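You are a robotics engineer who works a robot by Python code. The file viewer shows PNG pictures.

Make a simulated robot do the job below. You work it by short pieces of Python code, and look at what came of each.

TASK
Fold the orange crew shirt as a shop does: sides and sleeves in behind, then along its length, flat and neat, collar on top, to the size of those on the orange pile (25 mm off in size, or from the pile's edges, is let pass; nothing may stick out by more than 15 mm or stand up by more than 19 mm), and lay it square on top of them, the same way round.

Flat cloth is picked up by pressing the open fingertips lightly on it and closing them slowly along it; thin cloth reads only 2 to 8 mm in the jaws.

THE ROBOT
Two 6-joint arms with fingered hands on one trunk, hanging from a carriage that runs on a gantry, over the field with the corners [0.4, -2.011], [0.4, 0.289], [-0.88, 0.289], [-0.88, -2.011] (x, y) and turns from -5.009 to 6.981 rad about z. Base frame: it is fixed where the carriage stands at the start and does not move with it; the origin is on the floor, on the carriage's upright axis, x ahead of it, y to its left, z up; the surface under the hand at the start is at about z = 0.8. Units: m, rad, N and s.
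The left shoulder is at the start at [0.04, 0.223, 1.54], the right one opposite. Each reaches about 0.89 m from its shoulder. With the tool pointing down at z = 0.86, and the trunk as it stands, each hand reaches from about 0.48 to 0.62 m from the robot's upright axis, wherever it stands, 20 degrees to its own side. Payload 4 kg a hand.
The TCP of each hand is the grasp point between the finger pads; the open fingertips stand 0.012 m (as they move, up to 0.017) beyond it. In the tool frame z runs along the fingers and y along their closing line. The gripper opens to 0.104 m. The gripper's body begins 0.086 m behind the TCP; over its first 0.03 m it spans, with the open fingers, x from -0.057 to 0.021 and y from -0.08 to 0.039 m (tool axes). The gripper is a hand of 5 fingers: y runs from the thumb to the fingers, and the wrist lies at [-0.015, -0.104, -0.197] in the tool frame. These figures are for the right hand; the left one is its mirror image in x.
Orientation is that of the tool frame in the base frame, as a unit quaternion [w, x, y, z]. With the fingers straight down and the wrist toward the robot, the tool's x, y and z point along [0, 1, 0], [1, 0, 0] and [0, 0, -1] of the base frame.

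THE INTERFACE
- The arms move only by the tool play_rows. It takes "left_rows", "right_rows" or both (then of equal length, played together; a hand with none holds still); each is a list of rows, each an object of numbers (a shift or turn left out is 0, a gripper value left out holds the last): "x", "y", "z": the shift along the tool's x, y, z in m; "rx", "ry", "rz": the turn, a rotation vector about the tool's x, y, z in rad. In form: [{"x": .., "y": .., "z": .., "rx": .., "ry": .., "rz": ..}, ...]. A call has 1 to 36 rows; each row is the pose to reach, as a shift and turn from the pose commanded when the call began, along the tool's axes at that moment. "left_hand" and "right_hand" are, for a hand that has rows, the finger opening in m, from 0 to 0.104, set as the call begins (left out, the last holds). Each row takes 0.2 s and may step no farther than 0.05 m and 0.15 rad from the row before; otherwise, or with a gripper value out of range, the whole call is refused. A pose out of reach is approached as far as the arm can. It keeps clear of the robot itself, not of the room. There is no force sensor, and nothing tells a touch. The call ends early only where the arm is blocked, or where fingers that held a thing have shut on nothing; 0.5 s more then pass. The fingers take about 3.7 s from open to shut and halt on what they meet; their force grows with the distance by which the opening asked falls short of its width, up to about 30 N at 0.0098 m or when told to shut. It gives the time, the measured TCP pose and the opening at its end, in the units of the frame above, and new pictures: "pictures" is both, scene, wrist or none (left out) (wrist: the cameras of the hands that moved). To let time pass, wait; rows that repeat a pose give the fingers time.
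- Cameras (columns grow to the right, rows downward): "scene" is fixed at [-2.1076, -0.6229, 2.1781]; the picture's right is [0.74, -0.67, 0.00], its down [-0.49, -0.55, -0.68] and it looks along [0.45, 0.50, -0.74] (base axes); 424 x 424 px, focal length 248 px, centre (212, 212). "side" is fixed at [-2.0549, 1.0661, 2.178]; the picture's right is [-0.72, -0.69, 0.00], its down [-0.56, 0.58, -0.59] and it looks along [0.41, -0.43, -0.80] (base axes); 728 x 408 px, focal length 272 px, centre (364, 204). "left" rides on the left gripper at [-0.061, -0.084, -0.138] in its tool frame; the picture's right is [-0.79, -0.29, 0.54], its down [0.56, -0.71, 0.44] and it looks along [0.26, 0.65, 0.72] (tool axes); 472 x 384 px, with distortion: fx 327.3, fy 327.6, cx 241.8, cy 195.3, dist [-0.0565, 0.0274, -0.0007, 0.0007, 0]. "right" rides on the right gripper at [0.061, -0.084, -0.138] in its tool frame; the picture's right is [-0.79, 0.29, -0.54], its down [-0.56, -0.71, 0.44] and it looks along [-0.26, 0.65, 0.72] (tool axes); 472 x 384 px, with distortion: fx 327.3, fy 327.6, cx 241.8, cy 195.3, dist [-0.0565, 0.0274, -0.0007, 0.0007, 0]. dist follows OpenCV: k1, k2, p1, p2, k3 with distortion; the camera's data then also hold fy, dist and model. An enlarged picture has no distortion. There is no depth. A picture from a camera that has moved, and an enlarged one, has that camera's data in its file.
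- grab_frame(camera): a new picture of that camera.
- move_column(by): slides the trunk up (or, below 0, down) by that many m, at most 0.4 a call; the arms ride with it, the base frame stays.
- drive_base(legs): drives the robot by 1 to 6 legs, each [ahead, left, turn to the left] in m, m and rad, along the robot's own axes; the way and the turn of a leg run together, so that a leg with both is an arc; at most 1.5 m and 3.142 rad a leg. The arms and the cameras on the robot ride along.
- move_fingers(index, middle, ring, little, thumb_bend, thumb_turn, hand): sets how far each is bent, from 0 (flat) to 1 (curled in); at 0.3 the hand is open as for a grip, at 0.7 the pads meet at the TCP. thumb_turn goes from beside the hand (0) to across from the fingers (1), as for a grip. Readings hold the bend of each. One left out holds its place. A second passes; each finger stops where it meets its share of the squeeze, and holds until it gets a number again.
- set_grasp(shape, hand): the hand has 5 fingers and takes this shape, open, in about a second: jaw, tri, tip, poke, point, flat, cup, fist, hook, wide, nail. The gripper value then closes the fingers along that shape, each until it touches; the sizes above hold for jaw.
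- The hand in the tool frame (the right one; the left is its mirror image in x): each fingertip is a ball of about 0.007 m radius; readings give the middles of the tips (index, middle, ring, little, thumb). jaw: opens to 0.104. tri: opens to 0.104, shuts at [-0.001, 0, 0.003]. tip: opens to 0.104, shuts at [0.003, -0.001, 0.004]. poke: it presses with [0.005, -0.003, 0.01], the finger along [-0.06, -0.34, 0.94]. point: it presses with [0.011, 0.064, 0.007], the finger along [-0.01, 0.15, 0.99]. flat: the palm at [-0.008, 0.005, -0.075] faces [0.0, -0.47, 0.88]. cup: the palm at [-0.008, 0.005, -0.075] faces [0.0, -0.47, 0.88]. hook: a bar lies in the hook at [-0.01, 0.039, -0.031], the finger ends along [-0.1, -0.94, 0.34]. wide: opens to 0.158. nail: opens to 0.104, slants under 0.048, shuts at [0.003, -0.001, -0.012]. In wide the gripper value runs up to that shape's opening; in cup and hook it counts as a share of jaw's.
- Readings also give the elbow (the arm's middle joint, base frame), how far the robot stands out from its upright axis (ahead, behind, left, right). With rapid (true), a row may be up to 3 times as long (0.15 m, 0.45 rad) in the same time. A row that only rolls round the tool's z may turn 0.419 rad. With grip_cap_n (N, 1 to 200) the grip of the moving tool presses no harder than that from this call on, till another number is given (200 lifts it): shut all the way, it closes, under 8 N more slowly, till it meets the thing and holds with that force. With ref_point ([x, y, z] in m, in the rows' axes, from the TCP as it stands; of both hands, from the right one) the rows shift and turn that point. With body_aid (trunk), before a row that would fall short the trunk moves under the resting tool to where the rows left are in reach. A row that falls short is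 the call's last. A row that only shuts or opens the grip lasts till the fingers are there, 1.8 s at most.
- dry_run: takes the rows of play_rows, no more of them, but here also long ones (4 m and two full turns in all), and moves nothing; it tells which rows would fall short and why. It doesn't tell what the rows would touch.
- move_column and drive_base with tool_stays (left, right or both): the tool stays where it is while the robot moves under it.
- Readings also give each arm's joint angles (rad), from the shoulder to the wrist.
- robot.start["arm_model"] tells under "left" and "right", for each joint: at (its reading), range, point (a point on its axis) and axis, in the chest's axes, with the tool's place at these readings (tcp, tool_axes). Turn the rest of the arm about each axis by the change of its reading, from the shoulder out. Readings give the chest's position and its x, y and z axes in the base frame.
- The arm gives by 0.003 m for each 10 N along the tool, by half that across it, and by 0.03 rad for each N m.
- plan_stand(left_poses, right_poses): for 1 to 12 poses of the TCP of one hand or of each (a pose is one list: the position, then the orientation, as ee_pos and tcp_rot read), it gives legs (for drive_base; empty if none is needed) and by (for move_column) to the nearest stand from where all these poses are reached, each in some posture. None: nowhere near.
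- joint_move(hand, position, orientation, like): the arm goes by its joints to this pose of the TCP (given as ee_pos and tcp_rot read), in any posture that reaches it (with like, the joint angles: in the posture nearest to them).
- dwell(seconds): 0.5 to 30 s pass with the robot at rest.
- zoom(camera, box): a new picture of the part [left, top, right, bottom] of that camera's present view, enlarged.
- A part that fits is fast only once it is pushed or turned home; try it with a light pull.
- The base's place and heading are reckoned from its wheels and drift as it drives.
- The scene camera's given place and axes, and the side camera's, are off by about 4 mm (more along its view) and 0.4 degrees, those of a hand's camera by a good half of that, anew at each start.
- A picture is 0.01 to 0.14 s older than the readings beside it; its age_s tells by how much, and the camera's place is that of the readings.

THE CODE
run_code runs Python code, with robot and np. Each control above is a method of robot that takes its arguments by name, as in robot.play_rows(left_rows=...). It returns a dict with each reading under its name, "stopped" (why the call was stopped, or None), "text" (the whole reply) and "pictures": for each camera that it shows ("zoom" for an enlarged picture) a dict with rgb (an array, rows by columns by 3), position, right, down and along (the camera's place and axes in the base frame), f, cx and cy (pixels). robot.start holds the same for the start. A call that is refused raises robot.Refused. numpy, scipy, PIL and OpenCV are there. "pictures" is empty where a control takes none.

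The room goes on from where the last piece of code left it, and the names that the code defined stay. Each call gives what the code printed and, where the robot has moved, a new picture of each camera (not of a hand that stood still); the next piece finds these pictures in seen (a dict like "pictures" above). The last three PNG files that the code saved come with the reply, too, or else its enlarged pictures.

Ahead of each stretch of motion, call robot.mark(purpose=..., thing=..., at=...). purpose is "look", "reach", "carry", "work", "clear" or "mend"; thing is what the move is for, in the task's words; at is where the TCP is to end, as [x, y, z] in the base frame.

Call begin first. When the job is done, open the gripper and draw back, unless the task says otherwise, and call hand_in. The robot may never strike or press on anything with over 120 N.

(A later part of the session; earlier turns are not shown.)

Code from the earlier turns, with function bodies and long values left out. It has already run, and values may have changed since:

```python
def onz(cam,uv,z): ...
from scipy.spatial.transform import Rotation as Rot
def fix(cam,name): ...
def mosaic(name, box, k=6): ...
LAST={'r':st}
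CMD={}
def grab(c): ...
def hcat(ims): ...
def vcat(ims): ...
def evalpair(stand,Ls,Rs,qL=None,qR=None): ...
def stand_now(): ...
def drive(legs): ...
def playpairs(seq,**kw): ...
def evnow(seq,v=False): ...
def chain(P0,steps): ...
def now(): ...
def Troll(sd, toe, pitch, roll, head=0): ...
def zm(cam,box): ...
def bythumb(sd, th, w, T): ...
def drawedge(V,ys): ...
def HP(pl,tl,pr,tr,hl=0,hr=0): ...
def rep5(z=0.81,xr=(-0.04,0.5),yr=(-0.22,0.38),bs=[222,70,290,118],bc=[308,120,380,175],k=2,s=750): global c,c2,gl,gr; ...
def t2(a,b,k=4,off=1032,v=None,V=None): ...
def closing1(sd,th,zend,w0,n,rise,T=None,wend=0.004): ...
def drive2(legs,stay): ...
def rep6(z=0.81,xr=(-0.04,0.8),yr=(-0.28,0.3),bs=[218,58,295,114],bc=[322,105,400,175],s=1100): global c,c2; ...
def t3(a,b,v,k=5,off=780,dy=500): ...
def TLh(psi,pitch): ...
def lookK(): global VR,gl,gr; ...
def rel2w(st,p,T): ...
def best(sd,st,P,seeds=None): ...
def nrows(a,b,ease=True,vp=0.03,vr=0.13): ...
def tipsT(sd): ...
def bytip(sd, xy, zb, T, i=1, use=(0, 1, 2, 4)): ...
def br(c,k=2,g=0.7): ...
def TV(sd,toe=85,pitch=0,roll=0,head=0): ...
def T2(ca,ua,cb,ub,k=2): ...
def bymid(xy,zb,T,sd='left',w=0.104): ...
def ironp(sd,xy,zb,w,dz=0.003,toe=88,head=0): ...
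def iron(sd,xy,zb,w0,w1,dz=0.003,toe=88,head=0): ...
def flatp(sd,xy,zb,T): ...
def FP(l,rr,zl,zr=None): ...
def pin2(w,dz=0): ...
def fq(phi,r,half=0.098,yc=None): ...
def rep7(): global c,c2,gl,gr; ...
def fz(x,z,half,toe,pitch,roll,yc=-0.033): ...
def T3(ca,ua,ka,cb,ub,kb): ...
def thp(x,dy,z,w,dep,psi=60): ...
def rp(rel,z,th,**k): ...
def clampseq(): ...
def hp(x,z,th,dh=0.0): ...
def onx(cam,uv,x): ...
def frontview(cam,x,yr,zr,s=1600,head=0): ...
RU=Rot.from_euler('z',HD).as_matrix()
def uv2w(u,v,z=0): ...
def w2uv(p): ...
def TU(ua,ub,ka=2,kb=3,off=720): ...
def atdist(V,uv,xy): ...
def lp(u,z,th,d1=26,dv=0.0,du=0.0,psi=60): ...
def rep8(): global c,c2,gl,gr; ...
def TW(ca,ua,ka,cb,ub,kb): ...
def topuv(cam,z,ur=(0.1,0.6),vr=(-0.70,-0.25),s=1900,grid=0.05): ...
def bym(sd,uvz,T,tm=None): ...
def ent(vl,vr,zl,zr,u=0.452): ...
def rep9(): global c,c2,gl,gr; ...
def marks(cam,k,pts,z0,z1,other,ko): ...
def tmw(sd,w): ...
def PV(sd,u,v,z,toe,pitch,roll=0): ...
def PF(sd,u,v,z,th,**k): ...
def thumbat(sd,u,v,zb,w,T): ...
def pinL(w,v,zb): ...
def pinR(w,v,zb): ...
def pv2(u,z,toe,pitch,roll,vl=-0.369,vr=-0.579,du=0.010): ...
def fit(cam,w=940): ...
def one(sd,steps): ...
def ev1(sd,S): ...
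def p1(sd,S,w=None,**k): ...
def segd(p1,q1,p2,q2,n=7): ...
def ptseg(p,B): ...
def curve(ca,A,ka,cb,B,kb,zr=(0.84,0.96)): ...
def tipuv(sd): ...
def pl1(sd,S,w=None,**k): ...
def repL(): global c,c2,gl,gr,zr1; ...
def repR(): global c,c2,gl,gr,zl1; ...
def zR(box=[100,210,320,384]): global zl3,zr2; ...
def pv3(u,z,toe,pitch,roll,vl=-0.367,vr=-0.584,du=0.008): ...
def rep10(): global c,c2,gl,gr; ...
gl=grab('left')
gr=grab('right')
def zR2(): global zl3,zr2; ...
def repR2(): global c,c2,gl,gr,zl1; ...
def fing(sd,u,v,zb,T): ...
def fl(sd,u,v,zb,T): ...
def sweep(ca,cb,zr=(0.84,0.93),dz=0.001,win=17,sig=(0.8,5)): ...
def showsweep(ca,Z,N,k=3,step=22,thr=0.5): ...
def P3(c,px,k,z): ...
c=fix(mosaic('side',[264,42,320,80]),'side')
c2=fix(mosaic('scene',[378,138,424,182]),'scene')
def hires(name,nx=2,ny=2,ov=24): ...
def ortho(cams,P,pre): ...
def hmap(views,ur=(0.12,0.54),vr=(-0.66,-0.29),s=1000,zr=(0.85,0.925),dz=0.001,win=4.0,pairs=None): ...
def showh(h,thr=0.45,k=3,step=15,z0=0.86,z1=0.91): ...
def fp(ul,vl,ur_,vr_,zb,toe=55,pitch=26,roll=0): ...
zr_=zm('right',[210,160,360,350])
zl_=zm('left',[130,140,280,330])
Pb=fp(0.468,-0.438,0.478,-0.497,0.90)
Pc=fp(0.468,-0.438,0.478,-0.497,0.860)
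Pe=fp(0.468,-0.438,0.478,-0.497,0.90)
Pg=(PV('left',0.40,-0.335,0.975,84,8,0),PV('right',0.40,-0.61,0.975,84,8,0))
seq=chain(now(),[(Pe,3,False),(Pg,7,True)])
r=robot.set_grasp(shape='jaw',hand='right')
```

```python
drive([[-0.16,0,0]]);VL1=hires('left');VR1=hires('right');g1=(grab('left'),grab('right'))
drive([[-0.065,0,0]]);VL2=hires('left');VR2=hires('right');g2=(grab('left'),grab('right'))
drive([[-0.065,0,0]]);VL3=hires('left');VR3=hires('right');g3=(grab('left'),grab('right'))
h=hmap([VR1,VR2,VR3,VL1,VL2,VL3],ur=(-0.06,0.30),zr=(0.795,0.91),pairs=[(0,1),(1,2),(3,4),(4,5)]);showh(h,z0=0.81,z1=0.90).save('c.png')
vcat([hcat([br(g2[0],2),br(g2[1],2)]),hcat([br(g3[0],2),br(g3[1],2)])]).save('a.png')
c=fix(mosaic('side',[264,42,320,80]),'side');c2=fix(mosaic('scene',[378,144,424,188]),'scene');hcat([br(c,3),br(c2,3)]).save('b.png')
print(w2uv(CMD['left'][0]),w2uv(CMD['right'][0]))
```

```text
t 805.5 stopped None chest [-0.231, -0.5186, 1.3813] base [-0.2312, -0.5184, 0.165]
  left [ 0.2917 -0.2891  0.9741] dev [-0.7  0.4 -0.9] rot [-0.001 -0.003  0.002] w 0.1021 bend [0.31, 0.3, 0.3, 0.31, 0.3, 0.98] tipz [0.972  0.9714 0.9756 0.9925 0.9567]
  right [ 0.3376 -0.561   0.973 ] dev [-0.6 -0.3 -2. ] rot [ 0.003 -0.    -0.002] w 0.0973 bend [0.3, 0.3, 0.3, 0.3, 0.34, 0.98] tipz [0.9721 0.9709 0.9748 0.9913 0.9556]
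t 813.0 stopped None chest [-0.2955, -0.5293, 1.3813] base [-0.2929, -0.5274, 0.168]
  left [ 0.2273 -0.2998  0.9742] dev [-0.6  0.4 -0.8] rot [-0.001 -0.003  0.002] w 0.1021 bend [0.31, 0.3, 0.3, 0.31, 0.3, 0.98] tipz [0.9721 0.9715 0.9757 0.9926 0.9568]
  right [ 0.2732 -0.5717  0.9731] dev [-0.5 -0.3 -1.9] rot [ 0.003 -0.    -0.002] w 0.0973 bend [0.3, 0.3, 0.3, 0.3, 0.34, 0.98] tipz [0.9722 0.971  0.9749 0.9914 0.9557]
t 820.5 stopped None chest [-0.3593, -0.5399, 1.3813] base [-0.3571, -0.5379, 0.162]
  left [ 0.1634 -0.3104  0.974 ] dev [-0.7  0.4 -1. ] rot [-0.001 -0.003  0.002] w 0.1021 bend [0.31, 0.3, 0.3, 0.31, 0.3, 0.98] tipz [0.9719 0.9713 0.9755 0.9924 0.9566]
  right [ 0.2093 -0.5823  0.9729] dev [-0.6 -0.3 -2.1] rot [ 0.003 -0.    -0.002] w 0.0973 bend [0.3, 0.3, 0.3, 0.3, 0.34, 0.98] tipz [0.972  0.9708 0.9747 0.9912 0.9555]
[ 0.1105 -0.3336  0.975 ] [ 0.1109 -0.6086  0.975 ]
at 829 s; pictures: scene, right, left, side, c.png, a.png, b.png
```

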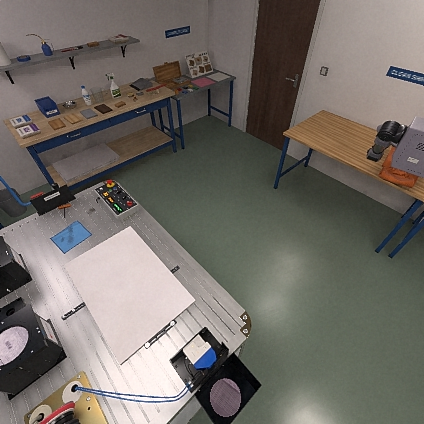

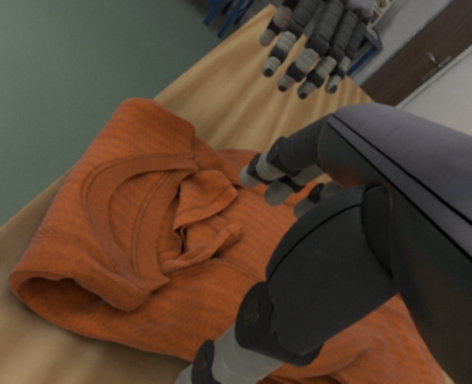

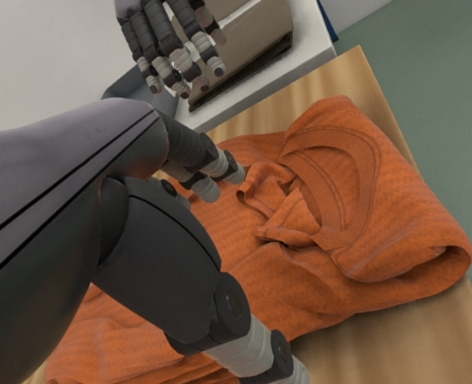

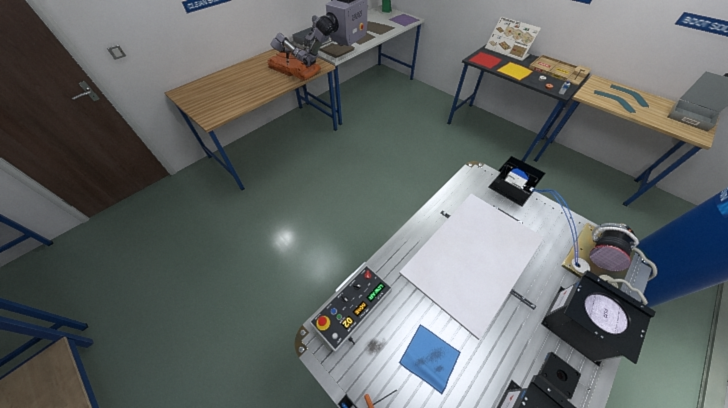

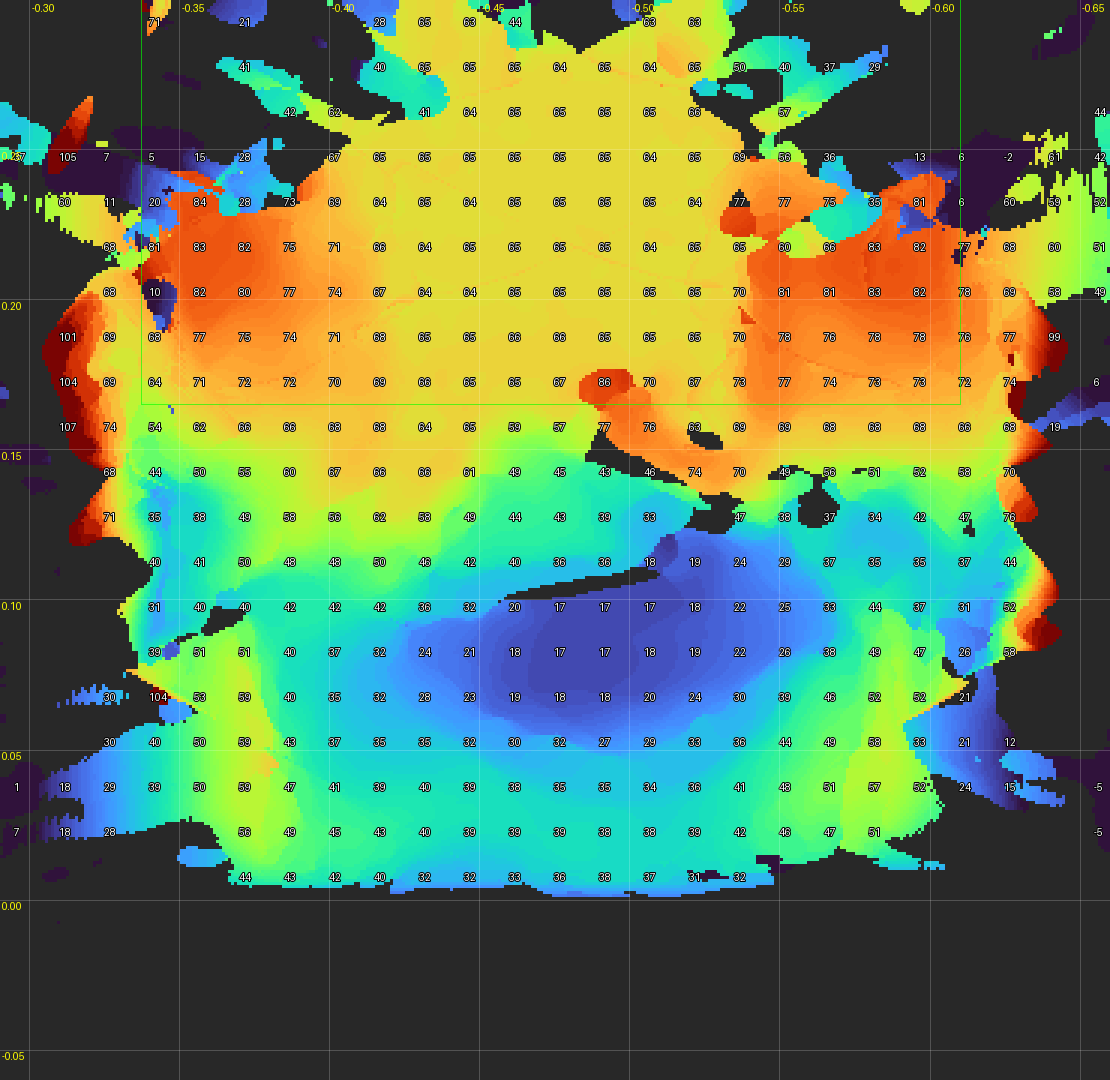

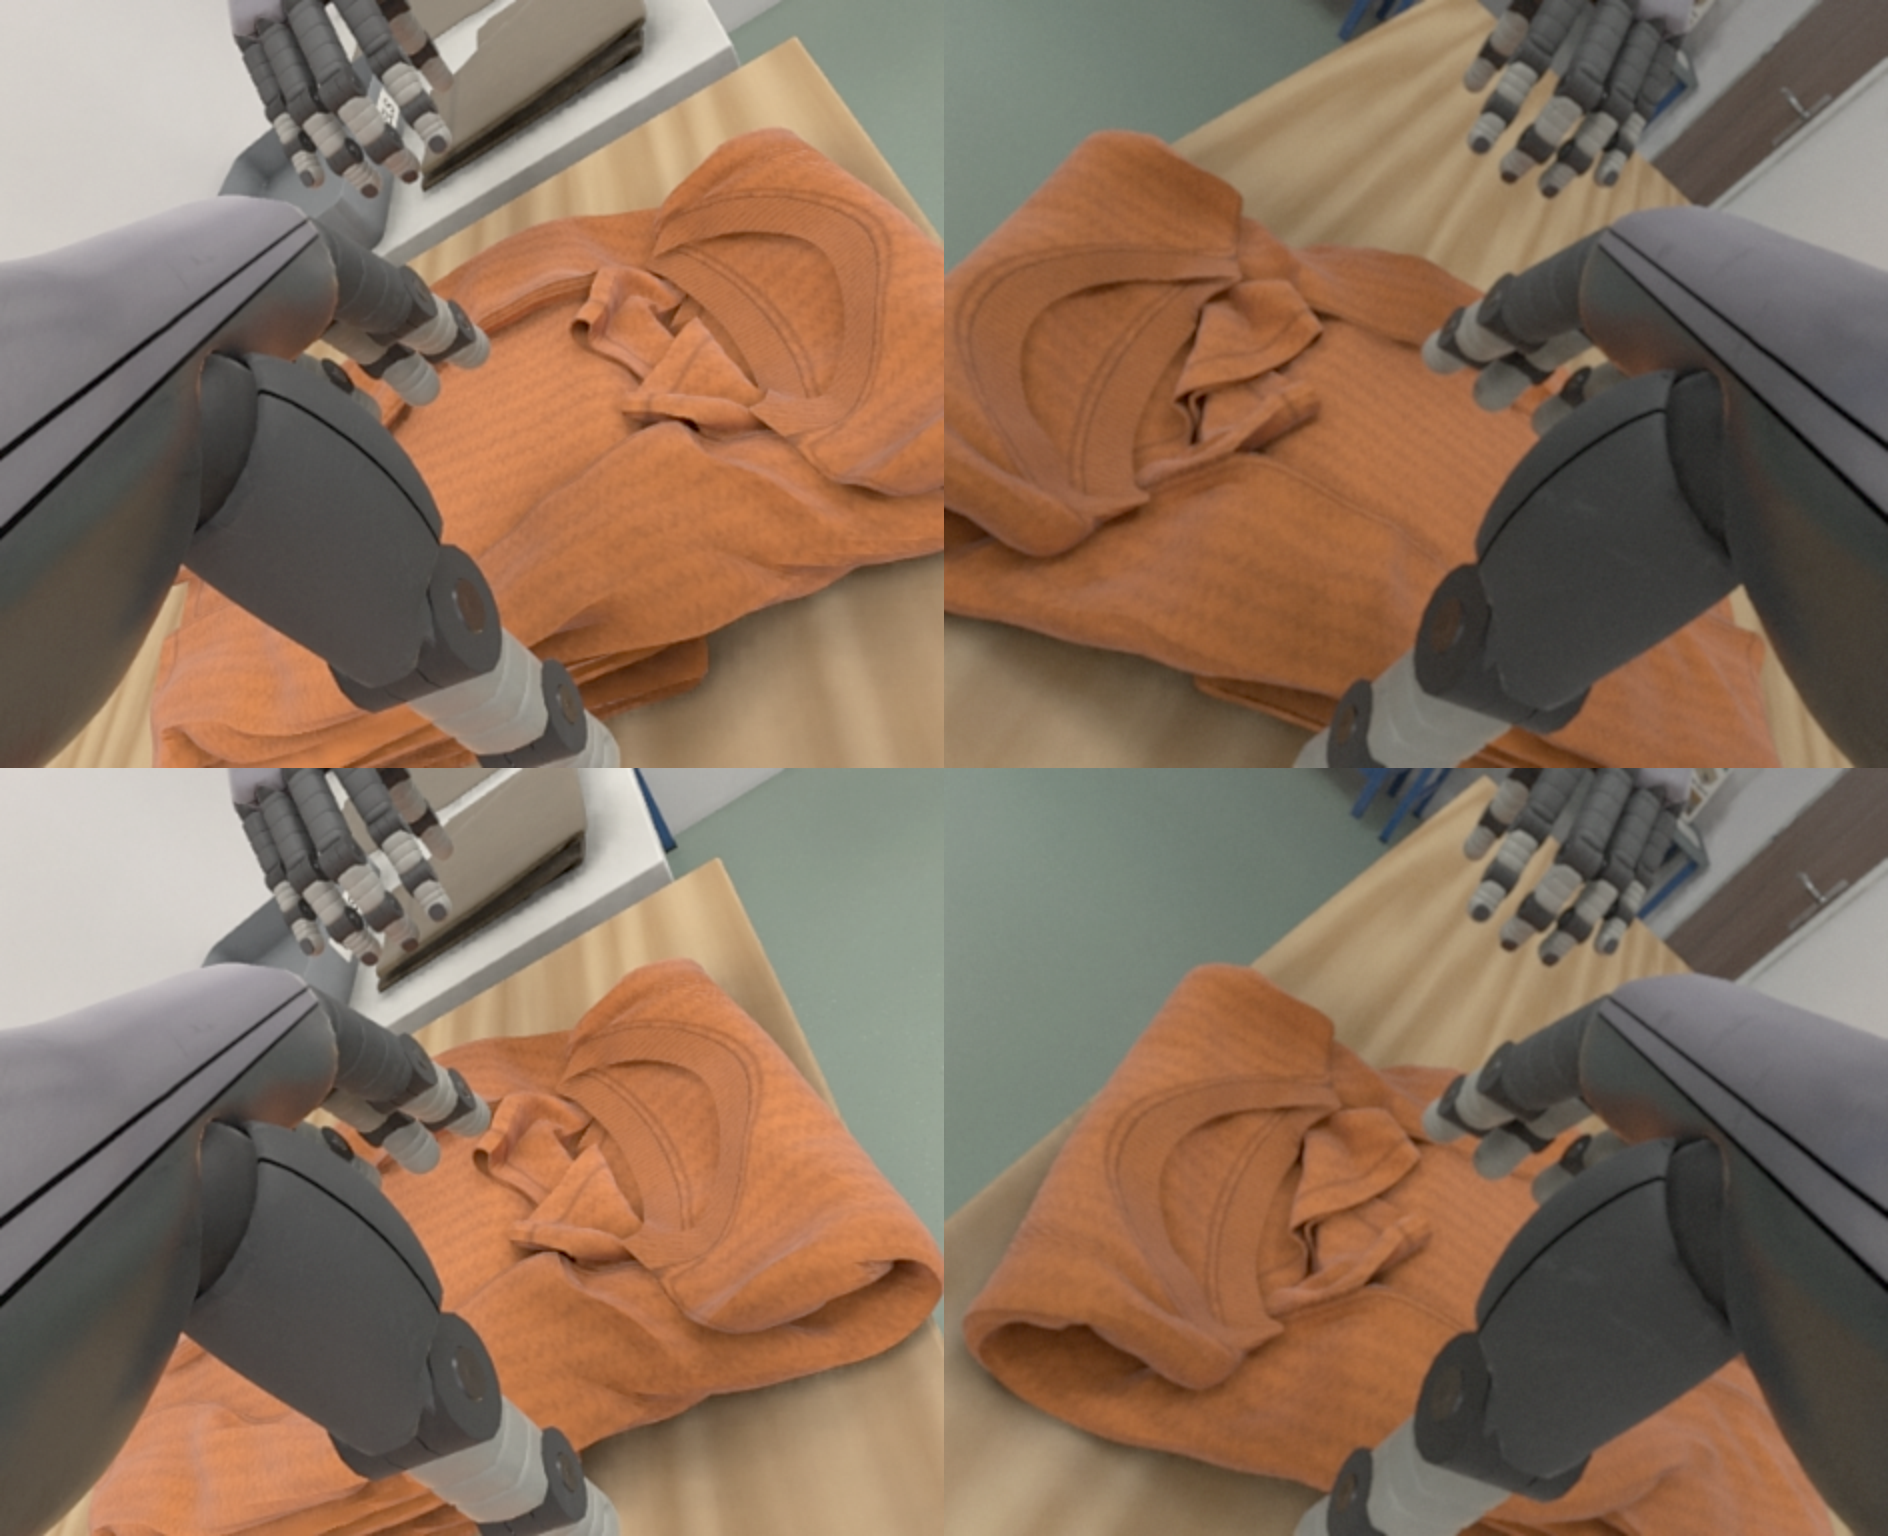

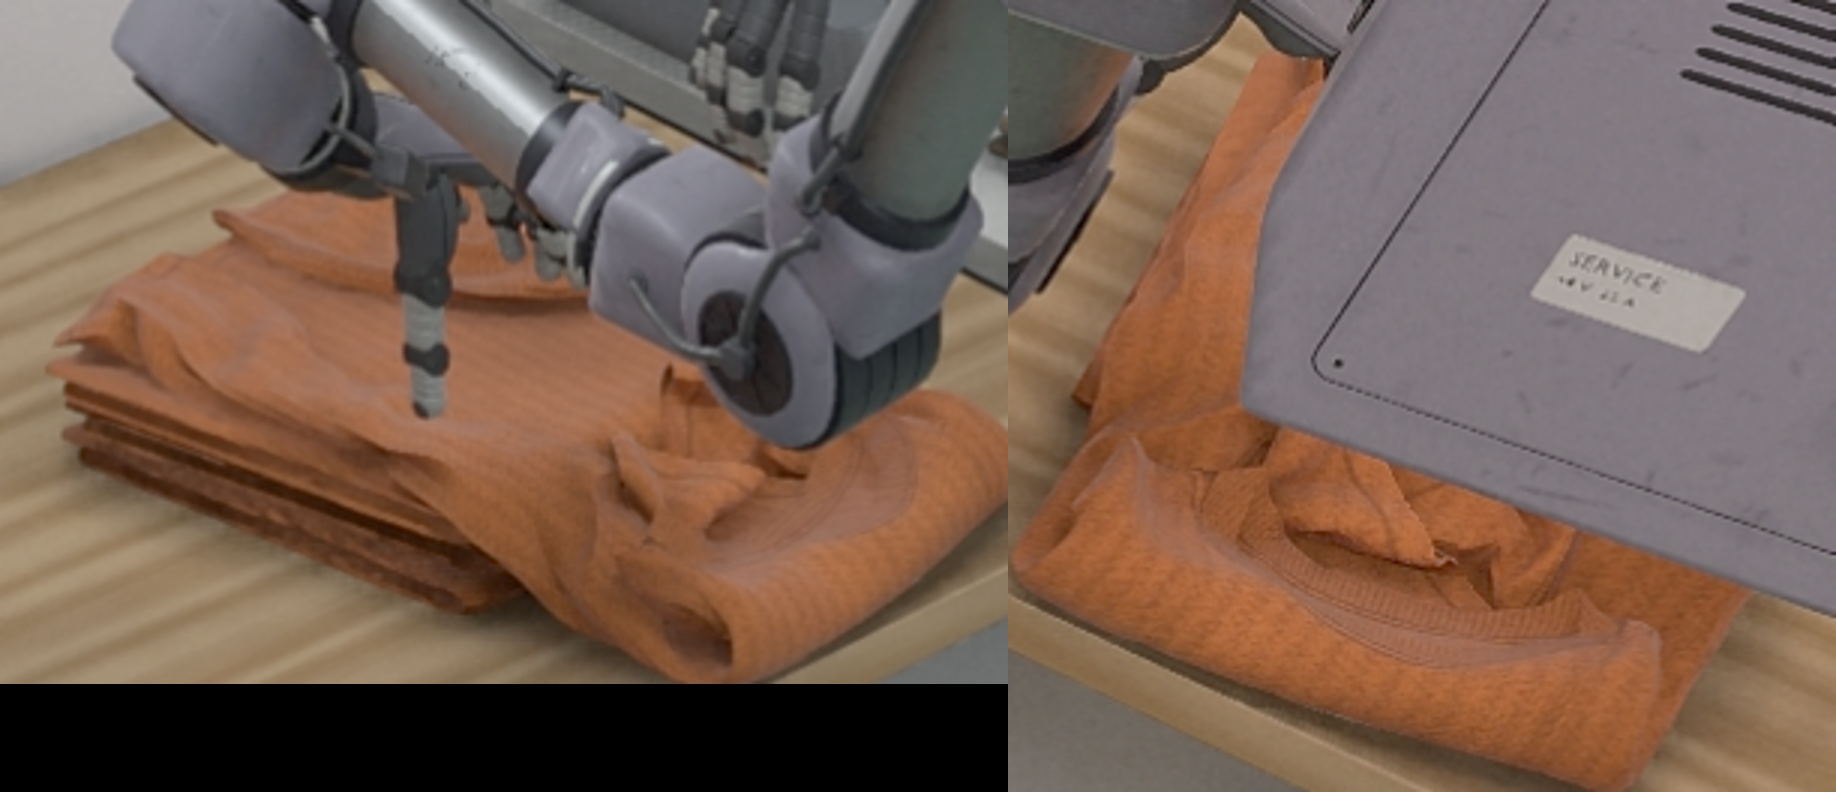

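```python
zl_=zm('left',[290,180,472,340]);zr_=zm('right',[0,200,182,360])
hcat([br(zl_,2),br(zr_,2)]).save('a.png')
hl=hmap([VL2,VL3],ur=(-0.03,0.16),vr=(-0.44,-0.30),s=2000,zr=(0.80,0.885),win=5);hr=hmap([VR2,VR3],ur=(-0.03,0.16),vr=(-0.66,-0.52),s=2000,zr=(0.80,0.885),win=5)
hcat([showh(hl,z0=0.81,z1=0.87,step=14),showh(hr,z0=0.81,z1=0.87,step=14)]).save('b.png')
hcat([topuv(zl_,0.845,ur=(-0.03,0.16),vr=(-0.44,-0.30),s=6000),topuv(zr_,0.845,ur=(-0.03,0.16),vr=(-0.66,-0.52),s=6000)]).save('c.png')
```

```text
at 832 s; pictures: a.png, b.png, c.png
```

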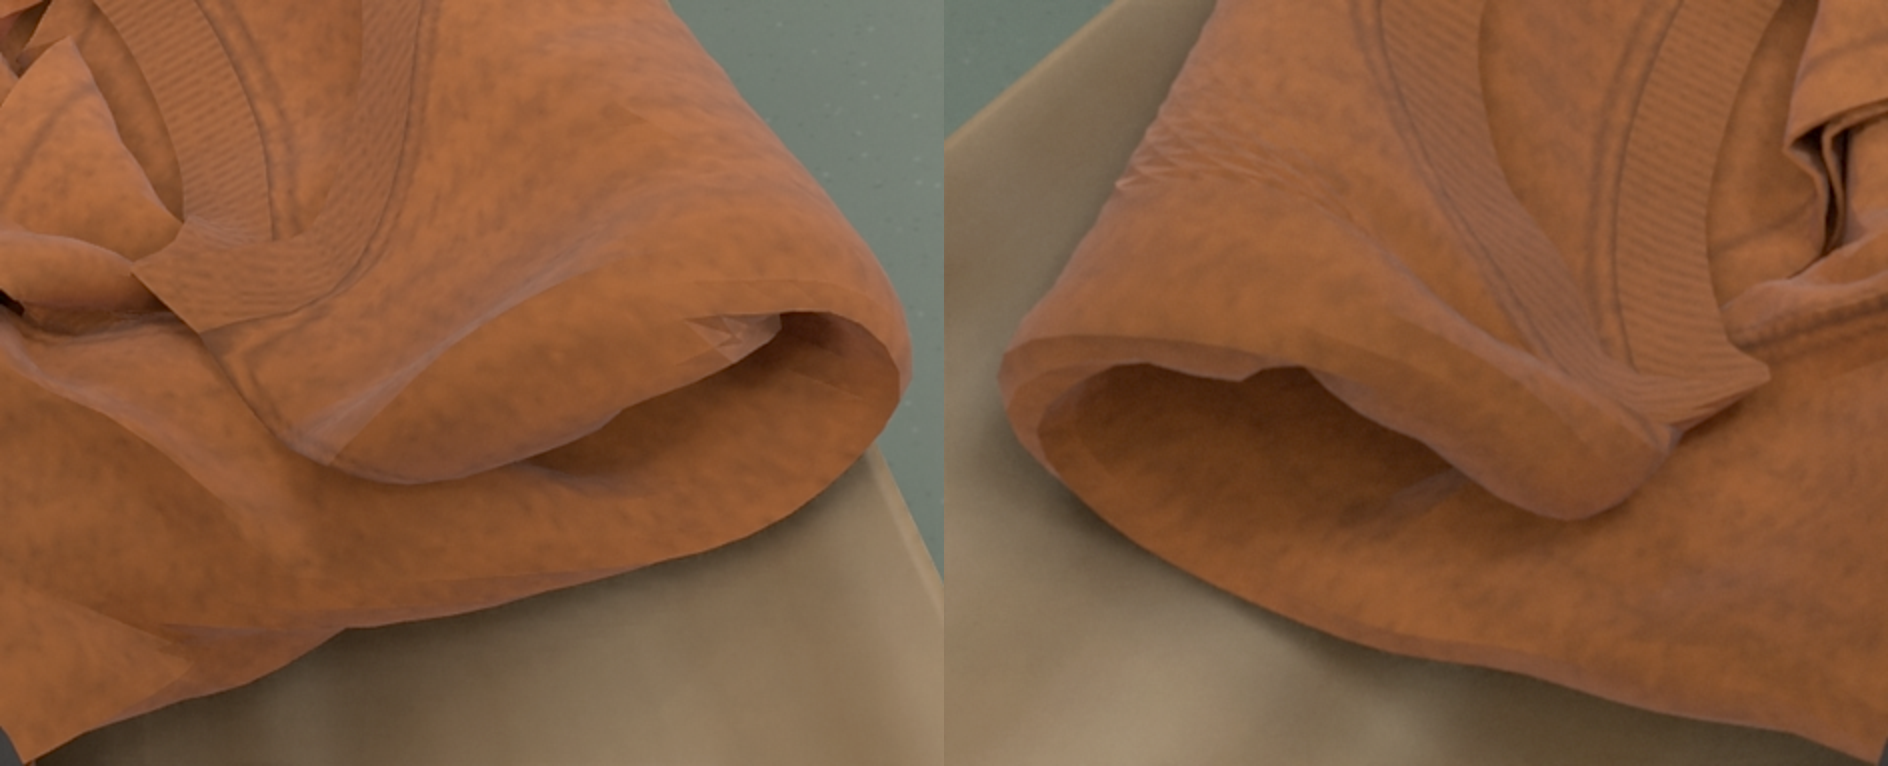

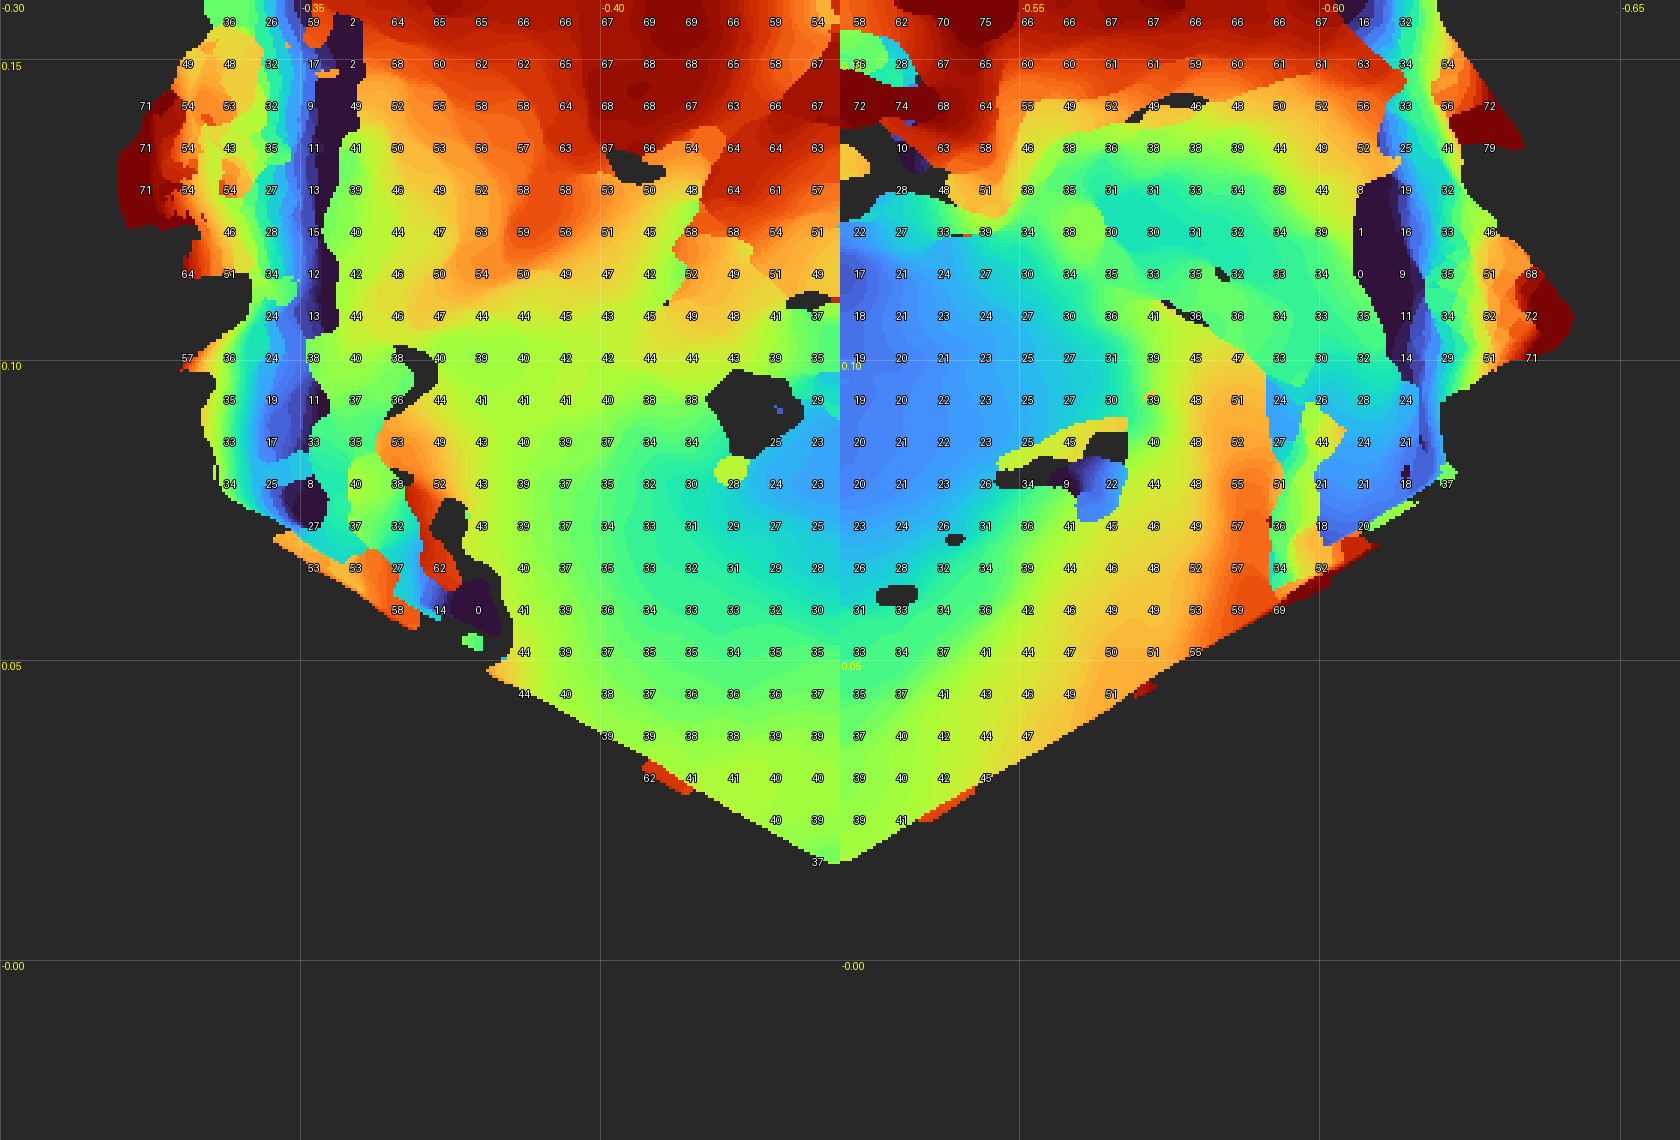

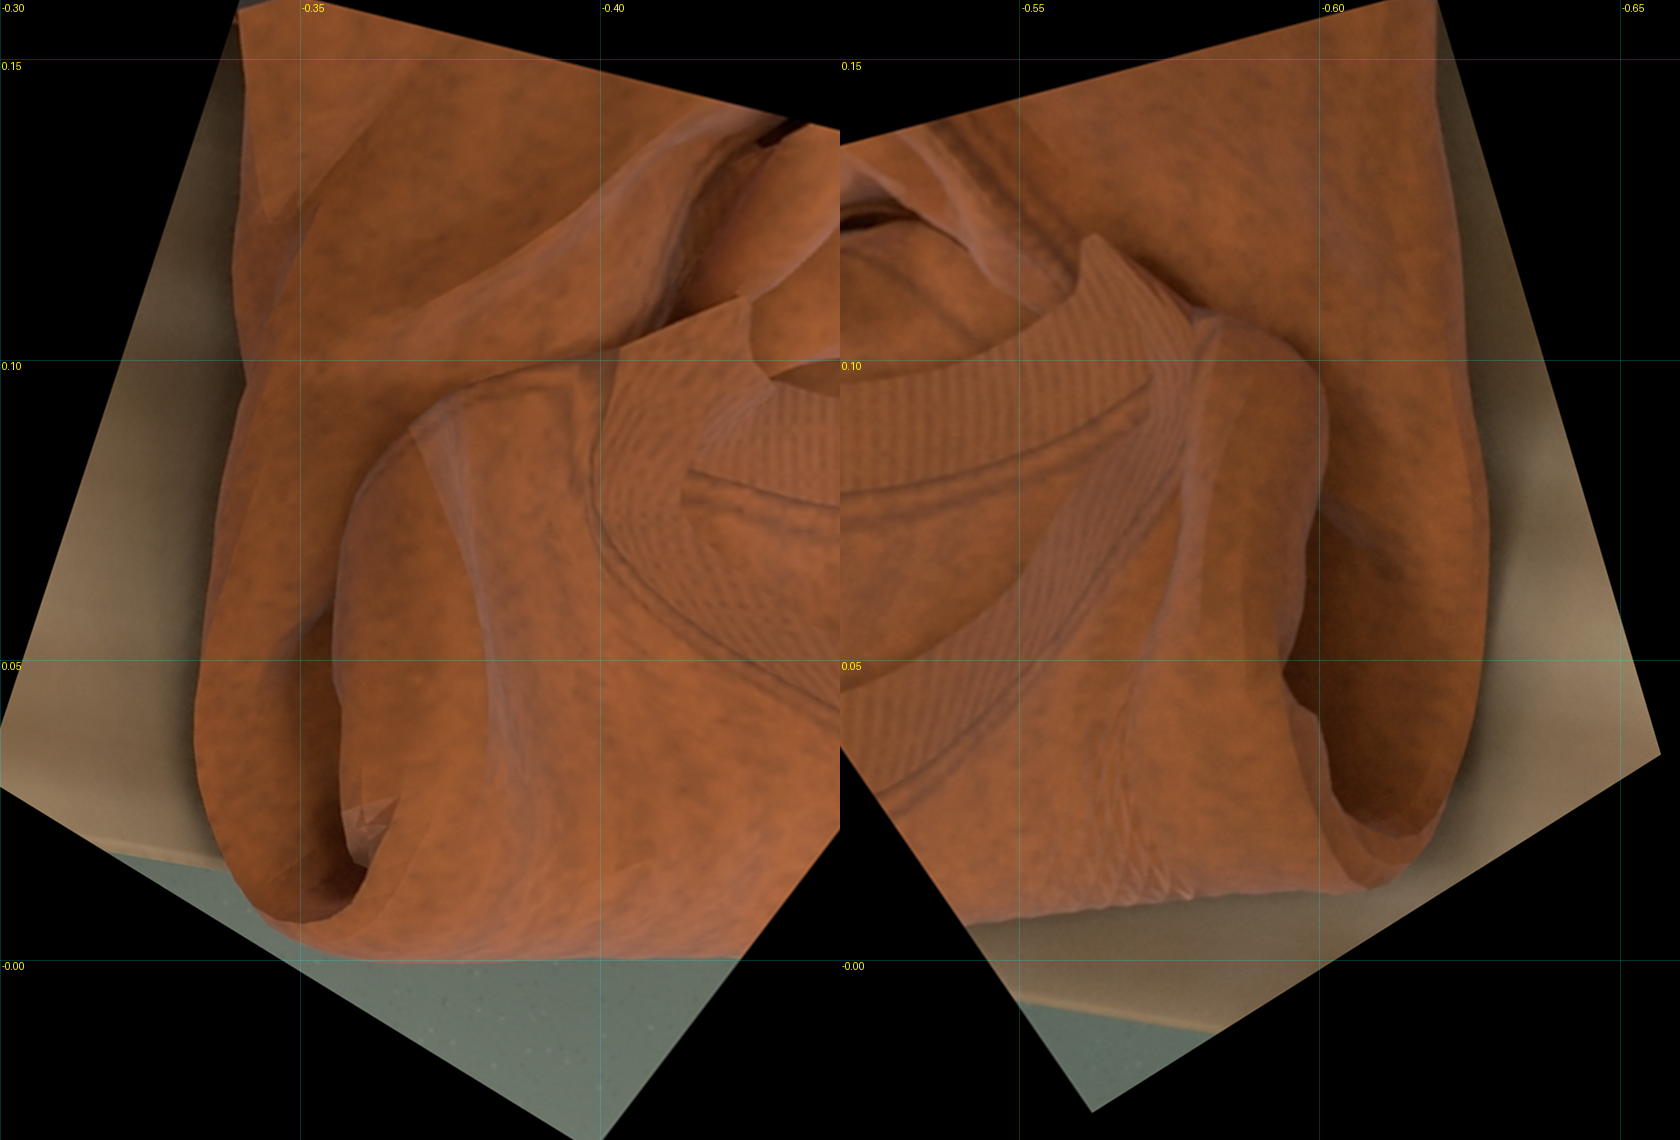

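```python
print(stand_now(),w2uv(np.array([*stand_now()[:2],0])))
for toe in (60,70,80):
  for pt in (35,45,55):
    G=(PV('left',0.068,-0.362,0.846,toe,pt,0),PV('right',0.078,-0.596,0.846,toe,pt,0))
    print(toe,pt,end=' ');evnow(chain(now(),[(G,5,True)]))
vcat([hcat([br(g1[0],2),br(g2[0],2)])]).save('a.png')
cs=fix(mosaic('side',[284,20,350,62]),'side');br(cs,3).save('b.png')
```

```text
(-0.3593, -0.5399, np.float64(0.16473769601412622), 1.3813) [-0.4435 -0.4732  0.    ]
60 35 err 0.0001 margin 0.28 sv 0.089 clear 0.149
60 45 err 0.0001 margin 0.29 sv 0.075 clear 0.154
60 55 err 0.0000 margin 0.30 sv 0.053 clear 0.158
70 35 err 0.0001 margin 0.28 sv 0.082 clear 0.146
70 45 err 0.0001 margin 0.29 sv 0.060 clear 0.151
70 55 err 0.0008 margin 0.31 sv 0.000 clear 0.155
80 35 err 0.0001 margin 0.29 sv 0.062 clear 0.142
80 45 err 0.0000 margin 0.30 sv 0.015 clear 0.147
80 55 err 0.0352 margin 0.31 sv 0.018 clear 0.135
at 834 s; pictures: a.png, b.png
```

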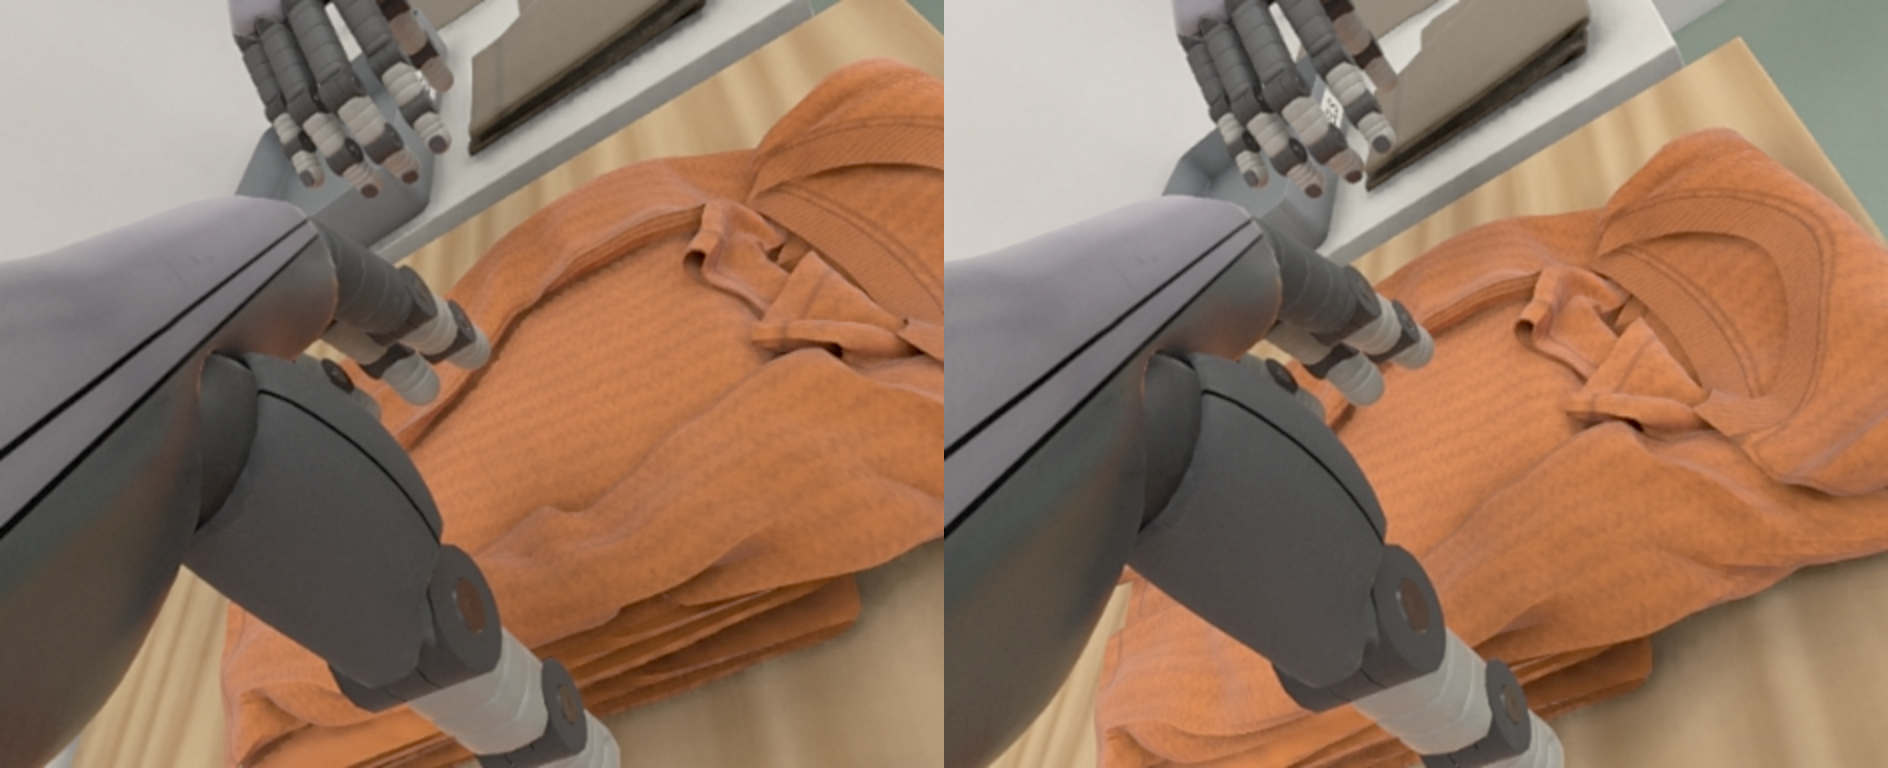

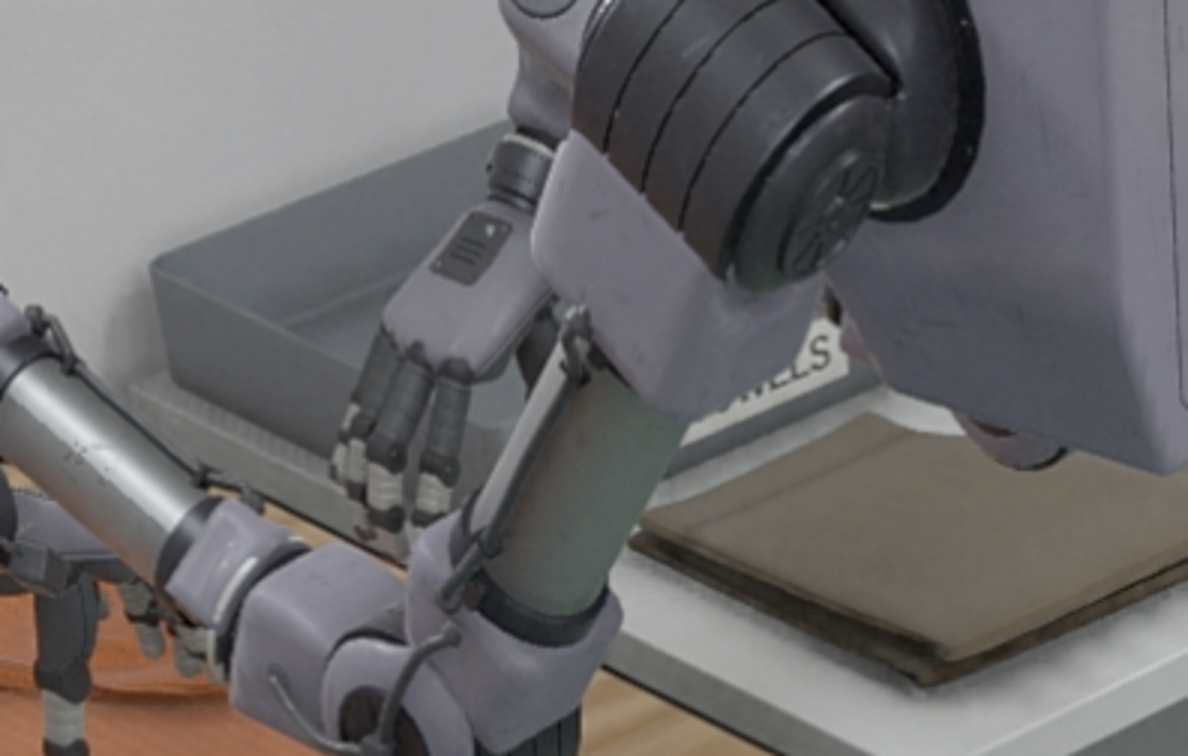

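```python
print('towel corner',TW(g1[0],(470,153),2,cs,(632,545),3),TW(g2[0],(1368-944,190),2,cs,(632,545),3))
print('towel front corner',TW(g2[0],(1587-944,47),2,cs,(925,685),3))
print('tray far top corner',TW(g2[0],(1180-944,160),2,cs,(152,265),3))
for z in (0.80,0.82,0.88,0.90):print(z,w2uv(onz(cs,np.array([152,265])/3,z)).round(3),w2uv(onz(cs,np.array([180,385])/3,z)).round(3),w2uv(onz(cs,np.array([632,545])/3,z)).round(3))
# wrist and elbow places for the lay-down
for toe,pt in ((70,45),(70,35),(65,40)):
    P=PV('right',0.482,-0.603,0.893,toe,pt,0);print(toe,pt,w2uv(P[0]+P[1]@np.array([-0.015,-0.104,-0.197])).round(3),w2uv(P[0]+P[1]@np.array([0.061,-0.084,-0.138])).round(3))
    P=PV('right',0.078,-0.61,0.846,toe,pt,0);print(toe,pt,w2uv(P[0]+P[1]@np.array([-0.015,-0.104,-0.197])).round(3),w2uv(P[0]+P[1]@np.array([0.061,-0.084,-0.138])).round(3))
```

```text
towel corner (array([ 0.2893, -0.9035,  0.8123]), array([0.0024, 0.0024])) (array([ 0.2881, -0.9021,  0.812 ]), array([0.0014, 0.0014]))
towel front corner (array([ 0.031 , -0.8572,  0.8144]), array([0.0014, 0.0014]))
tray far top corner (array([ 0.2679, -0.5597,  1.0551]), array([0.0264, 0.0264]))
0.8 [ 0.819 -1.051  0.8  ] [ 0.683 -0.93   0.8  ] [ 0.304 -0.92   0.8  ]
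0.82 [ 0.781 -1.015  0.82 ] [ 0.646 -0.896  0.82 ] [ 0.273 -0.886  0.82 ]
0.88 [ 0.664 -0.909  0.88 ] [ 0.536 -0.795  0.88 ] [ 0.179 -0.785  0.88 ]
0.9 [ 0.626 -0.873  0.9  ] [ 0.499 -0.761  0.9  ] [ 0.148 -0.752  0.9  ]
70 45 [ 0.423 -0.808  0.959] [ 0.371 -0.73   0.931]
70 45 [ 0.019 -0.815  0.912] [-0.033 -0.737  0.884]
70 35 [ 0.428 -0.794  0.995] [ 0.374 -0.721  0.958]
70 35 [ 0.024 -0.801  0.948] [-0.03  -0.728  0.911]
65 40 [ 0.408 -0.796  0.977] [ 0.362 -0.716  0.945]
65 40 [ 0.004 -0.803  0.93 ] [-0.042 -0.723  0.898]
at 834 s; pictures: none, as the robot has not moved
```

```python
VAX=RU@np.array([0,1.,0])
def SGp(u,z,phi=0,toe=70,pt=45,vl=-0.362,vr=-0.596,du=0.010):
    # phi>0: back of the hand turns toward the robot (-u)
    Rv=Rot.from_rotvec(-np.radians(phi)*VAX).as_matrix()
    return ((uv2w(u,vl,z),Rv@Troll('left',toe,pt,0,9.5)),(uv2w(u+du,vr,z),Rv@Troll('right',toe,pt,0,9.5)))
print(RU.T@(SGp(0,0,45)[1][1]@np.array([0,1,0.])),RU.T@(SGp(0,0,0)[1][1]@np.array([0,1,0.])))
def standat(ub,zc=1.3813):
    p=uv2w(ub,-0.4732,0);return (p[0],p[1],stand_now()[2],zc)
def evat(st,seq,q=None):
    qL,qR=q if q is not None else (LAST['r']['left_joint angles'],LAST['r']['right_joint angles'])
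    e,oL,oR=evalpair(st,[s_[0] for s_ in seq],[s_[1] for s_ in seq],qL,qR);print('err %.4f margin %.2f sv %.3f clear %.3f'%e);return oL[-1][3],oR[-1][3]
G=SGp(0.068,0.846)
for phi in (30,45,60,75):
    A=SGp(0.14,1.15,phi)
    print('phi',phi,end=' ');q=evat(stand_now(),chain(now(),[(G,5,True),(A,8,True)]))
    for ub in (-0.25,-0.15,-0.10,-0.05):
        print('   ub',ub,end=' ');q=evat(standat(ub),[A],q)
    print('   down',end=' ');evat(standat(-0.05),chain(A,[(SGp(0.477,0.893,0),8,True)]),q)
```

```text
[-0.329   0.6645  0.671 ] [0.2418 0.6645 0.7071]
phi 30 err 0.0001 margin 0.29 sv 0.060 clear 0.151
   ub -0.25 err 0.0000 margin 0.09 sv 0.051 clear 0.151
   ub -0.15 err 0.0530 margin 0.00 sv 0.019 clear 0.163
   ub -0.1 err 0.2371 margin 0.00 sv 0.021 clear 0.243
   ub -0.05 err 0.3448 margin 0.00 sv 0.004 clear 0.326
   down err 0.2065 margin 0.00 sv 0.020 clear 0.151
phi 45 err 0.0001 margin 0.29 sv 0.060 clear 0.151
   ub -0.25 err 0.0001 margin 0.15 sv 0.051 clear 0.151
   ub -0.15 err 0.0441 margin 0.00 sv 0.029 clear 0.157
   ub -0.1 err 0.3252 margin 0.00 sv 0.005 clear 0.312
   ub -0.05 err 0.3616 margin 0.00 sv 0.001 clear 0.326
   down err 0.3251 margin 0.00 sv 0.005 clear 0.151
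phi 60 err 0.0001 margin 0.29 sv 0.060 clear 0.151
   ub -0.25 err 0.0000 margin 0.23 sv 0.063 clear 0.151
   ub -0.15 err 0.0116 margin 0.00 sv 0.041 clear 0.152
   ub -0.1 err 0.1438 margin 0.00 sv 0.033 clear 0.187
   ub -0.05 err 0.2271 margin 0.00 sv 0.020 clear 0.299
   down err 0.3556 margin 0.00 sv 0.003 clear 0.151
phi 75 err 0.0001 margin 0.29 sv 0.060 clear 0.151
   ub -0.25 err 0.0000 margin 0.31 sv 0.084 clear 0.151
   ub -0.15 err 0.0425 margin 0.00 sv 0.055 clear 0.149
   ub -0.1 err 0.1297 margin 0.00 sv 0.046 clear 0.151
   ub -0.05 err 0.3702 margin 0.00 sv 0.006 clear 0.326
   down err 0.4099 margin 0.00 sv 0.008 clear 0.151
at 834 s; pictures: none, as the robot has not moved
```

```python
TL=Troll('left',70,45,0,9.5);TR=Troll('right',70,45,0,9.5);w=0.042
Q0=(thumbat('left',0.055,-0.312,0.875,w,TL),thumbat('right',0.065,-0.642,0.875,w,TR))
Q1=(thumbat('left',0.052,-0.326,0.830,w,TL),thumbat('right',0.062,-0.630,0.830,w,TR))
seq=chain(now(),[(Q0,9,False),(Q1,4,True)]);evnow(seq)
robot.mark(purpose='reach',thing='orange crew shirt: shoulder edges',at=[float(x) for x in uv2w(0.072,-0.595,0.848)])
playpairs(seq,lh=w,rh=w);print(tipuv('left'),tipuv('right'))
gl=grab('left');gr=grab('right');zl2=zm('left',[200,150,440,345]);zr2=zm('right',[32,150,272,345])
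hcat([br(zl2,2),br(zr2,2)]).save('a.png');hcat([br(gl,2),br(gr,2)]).save('b.png')
```

```text
err 0.0000 margin 0.28 sv 0.071 clear 0.169
t 837.9 stopped None chest [-0.3592, -0.5399, 1.3814] base [-0.3573, -0.5379, 0.162]
  left [ 0.1135 -0.3294  0.8585] dev [-0.8 -0.1 -0.8] rot [-0.    -0.     0.002] w 0.0414 bend [0.54, 0.54, 0.54, 0.54, 0.54, 1.0] tipz [0.8681 0.8675 0.8722 0.8797 0.8288]
  right [ 0.1677 -0.5927  0.8573] dev [-0.8  0.  -2. ] rot [ 0.     0.003 -0.002] w 0.0421 bend [0.54, 0.54, 0.53, 0.54, 0.54, 1.0] tipz [0.8666 0.867  0.8696 0.8794 0.8268]
[[ 0.0572 -0.3676  0.8751]
 [ 0.0746 -0.3624  0.8745]
 [ 0.0903 -0.3528  0.8792]
 [ 0.1077 -0.3386  0.8867]
 [ 0.0513 -0.3264  0.8358]] [[ 0.0679 -0.5883  0.8736]
 [ 0.0838 -0.5943  0.874 ]
 [ 0.1002 -0.6022  0.8766]
 [ 0.1175 -0.6175  0.8864]
 [ 0.0609 -0.6296  0.8338]]
at 838 s; pictures: scene, right, left, side, a.png, b.png
```

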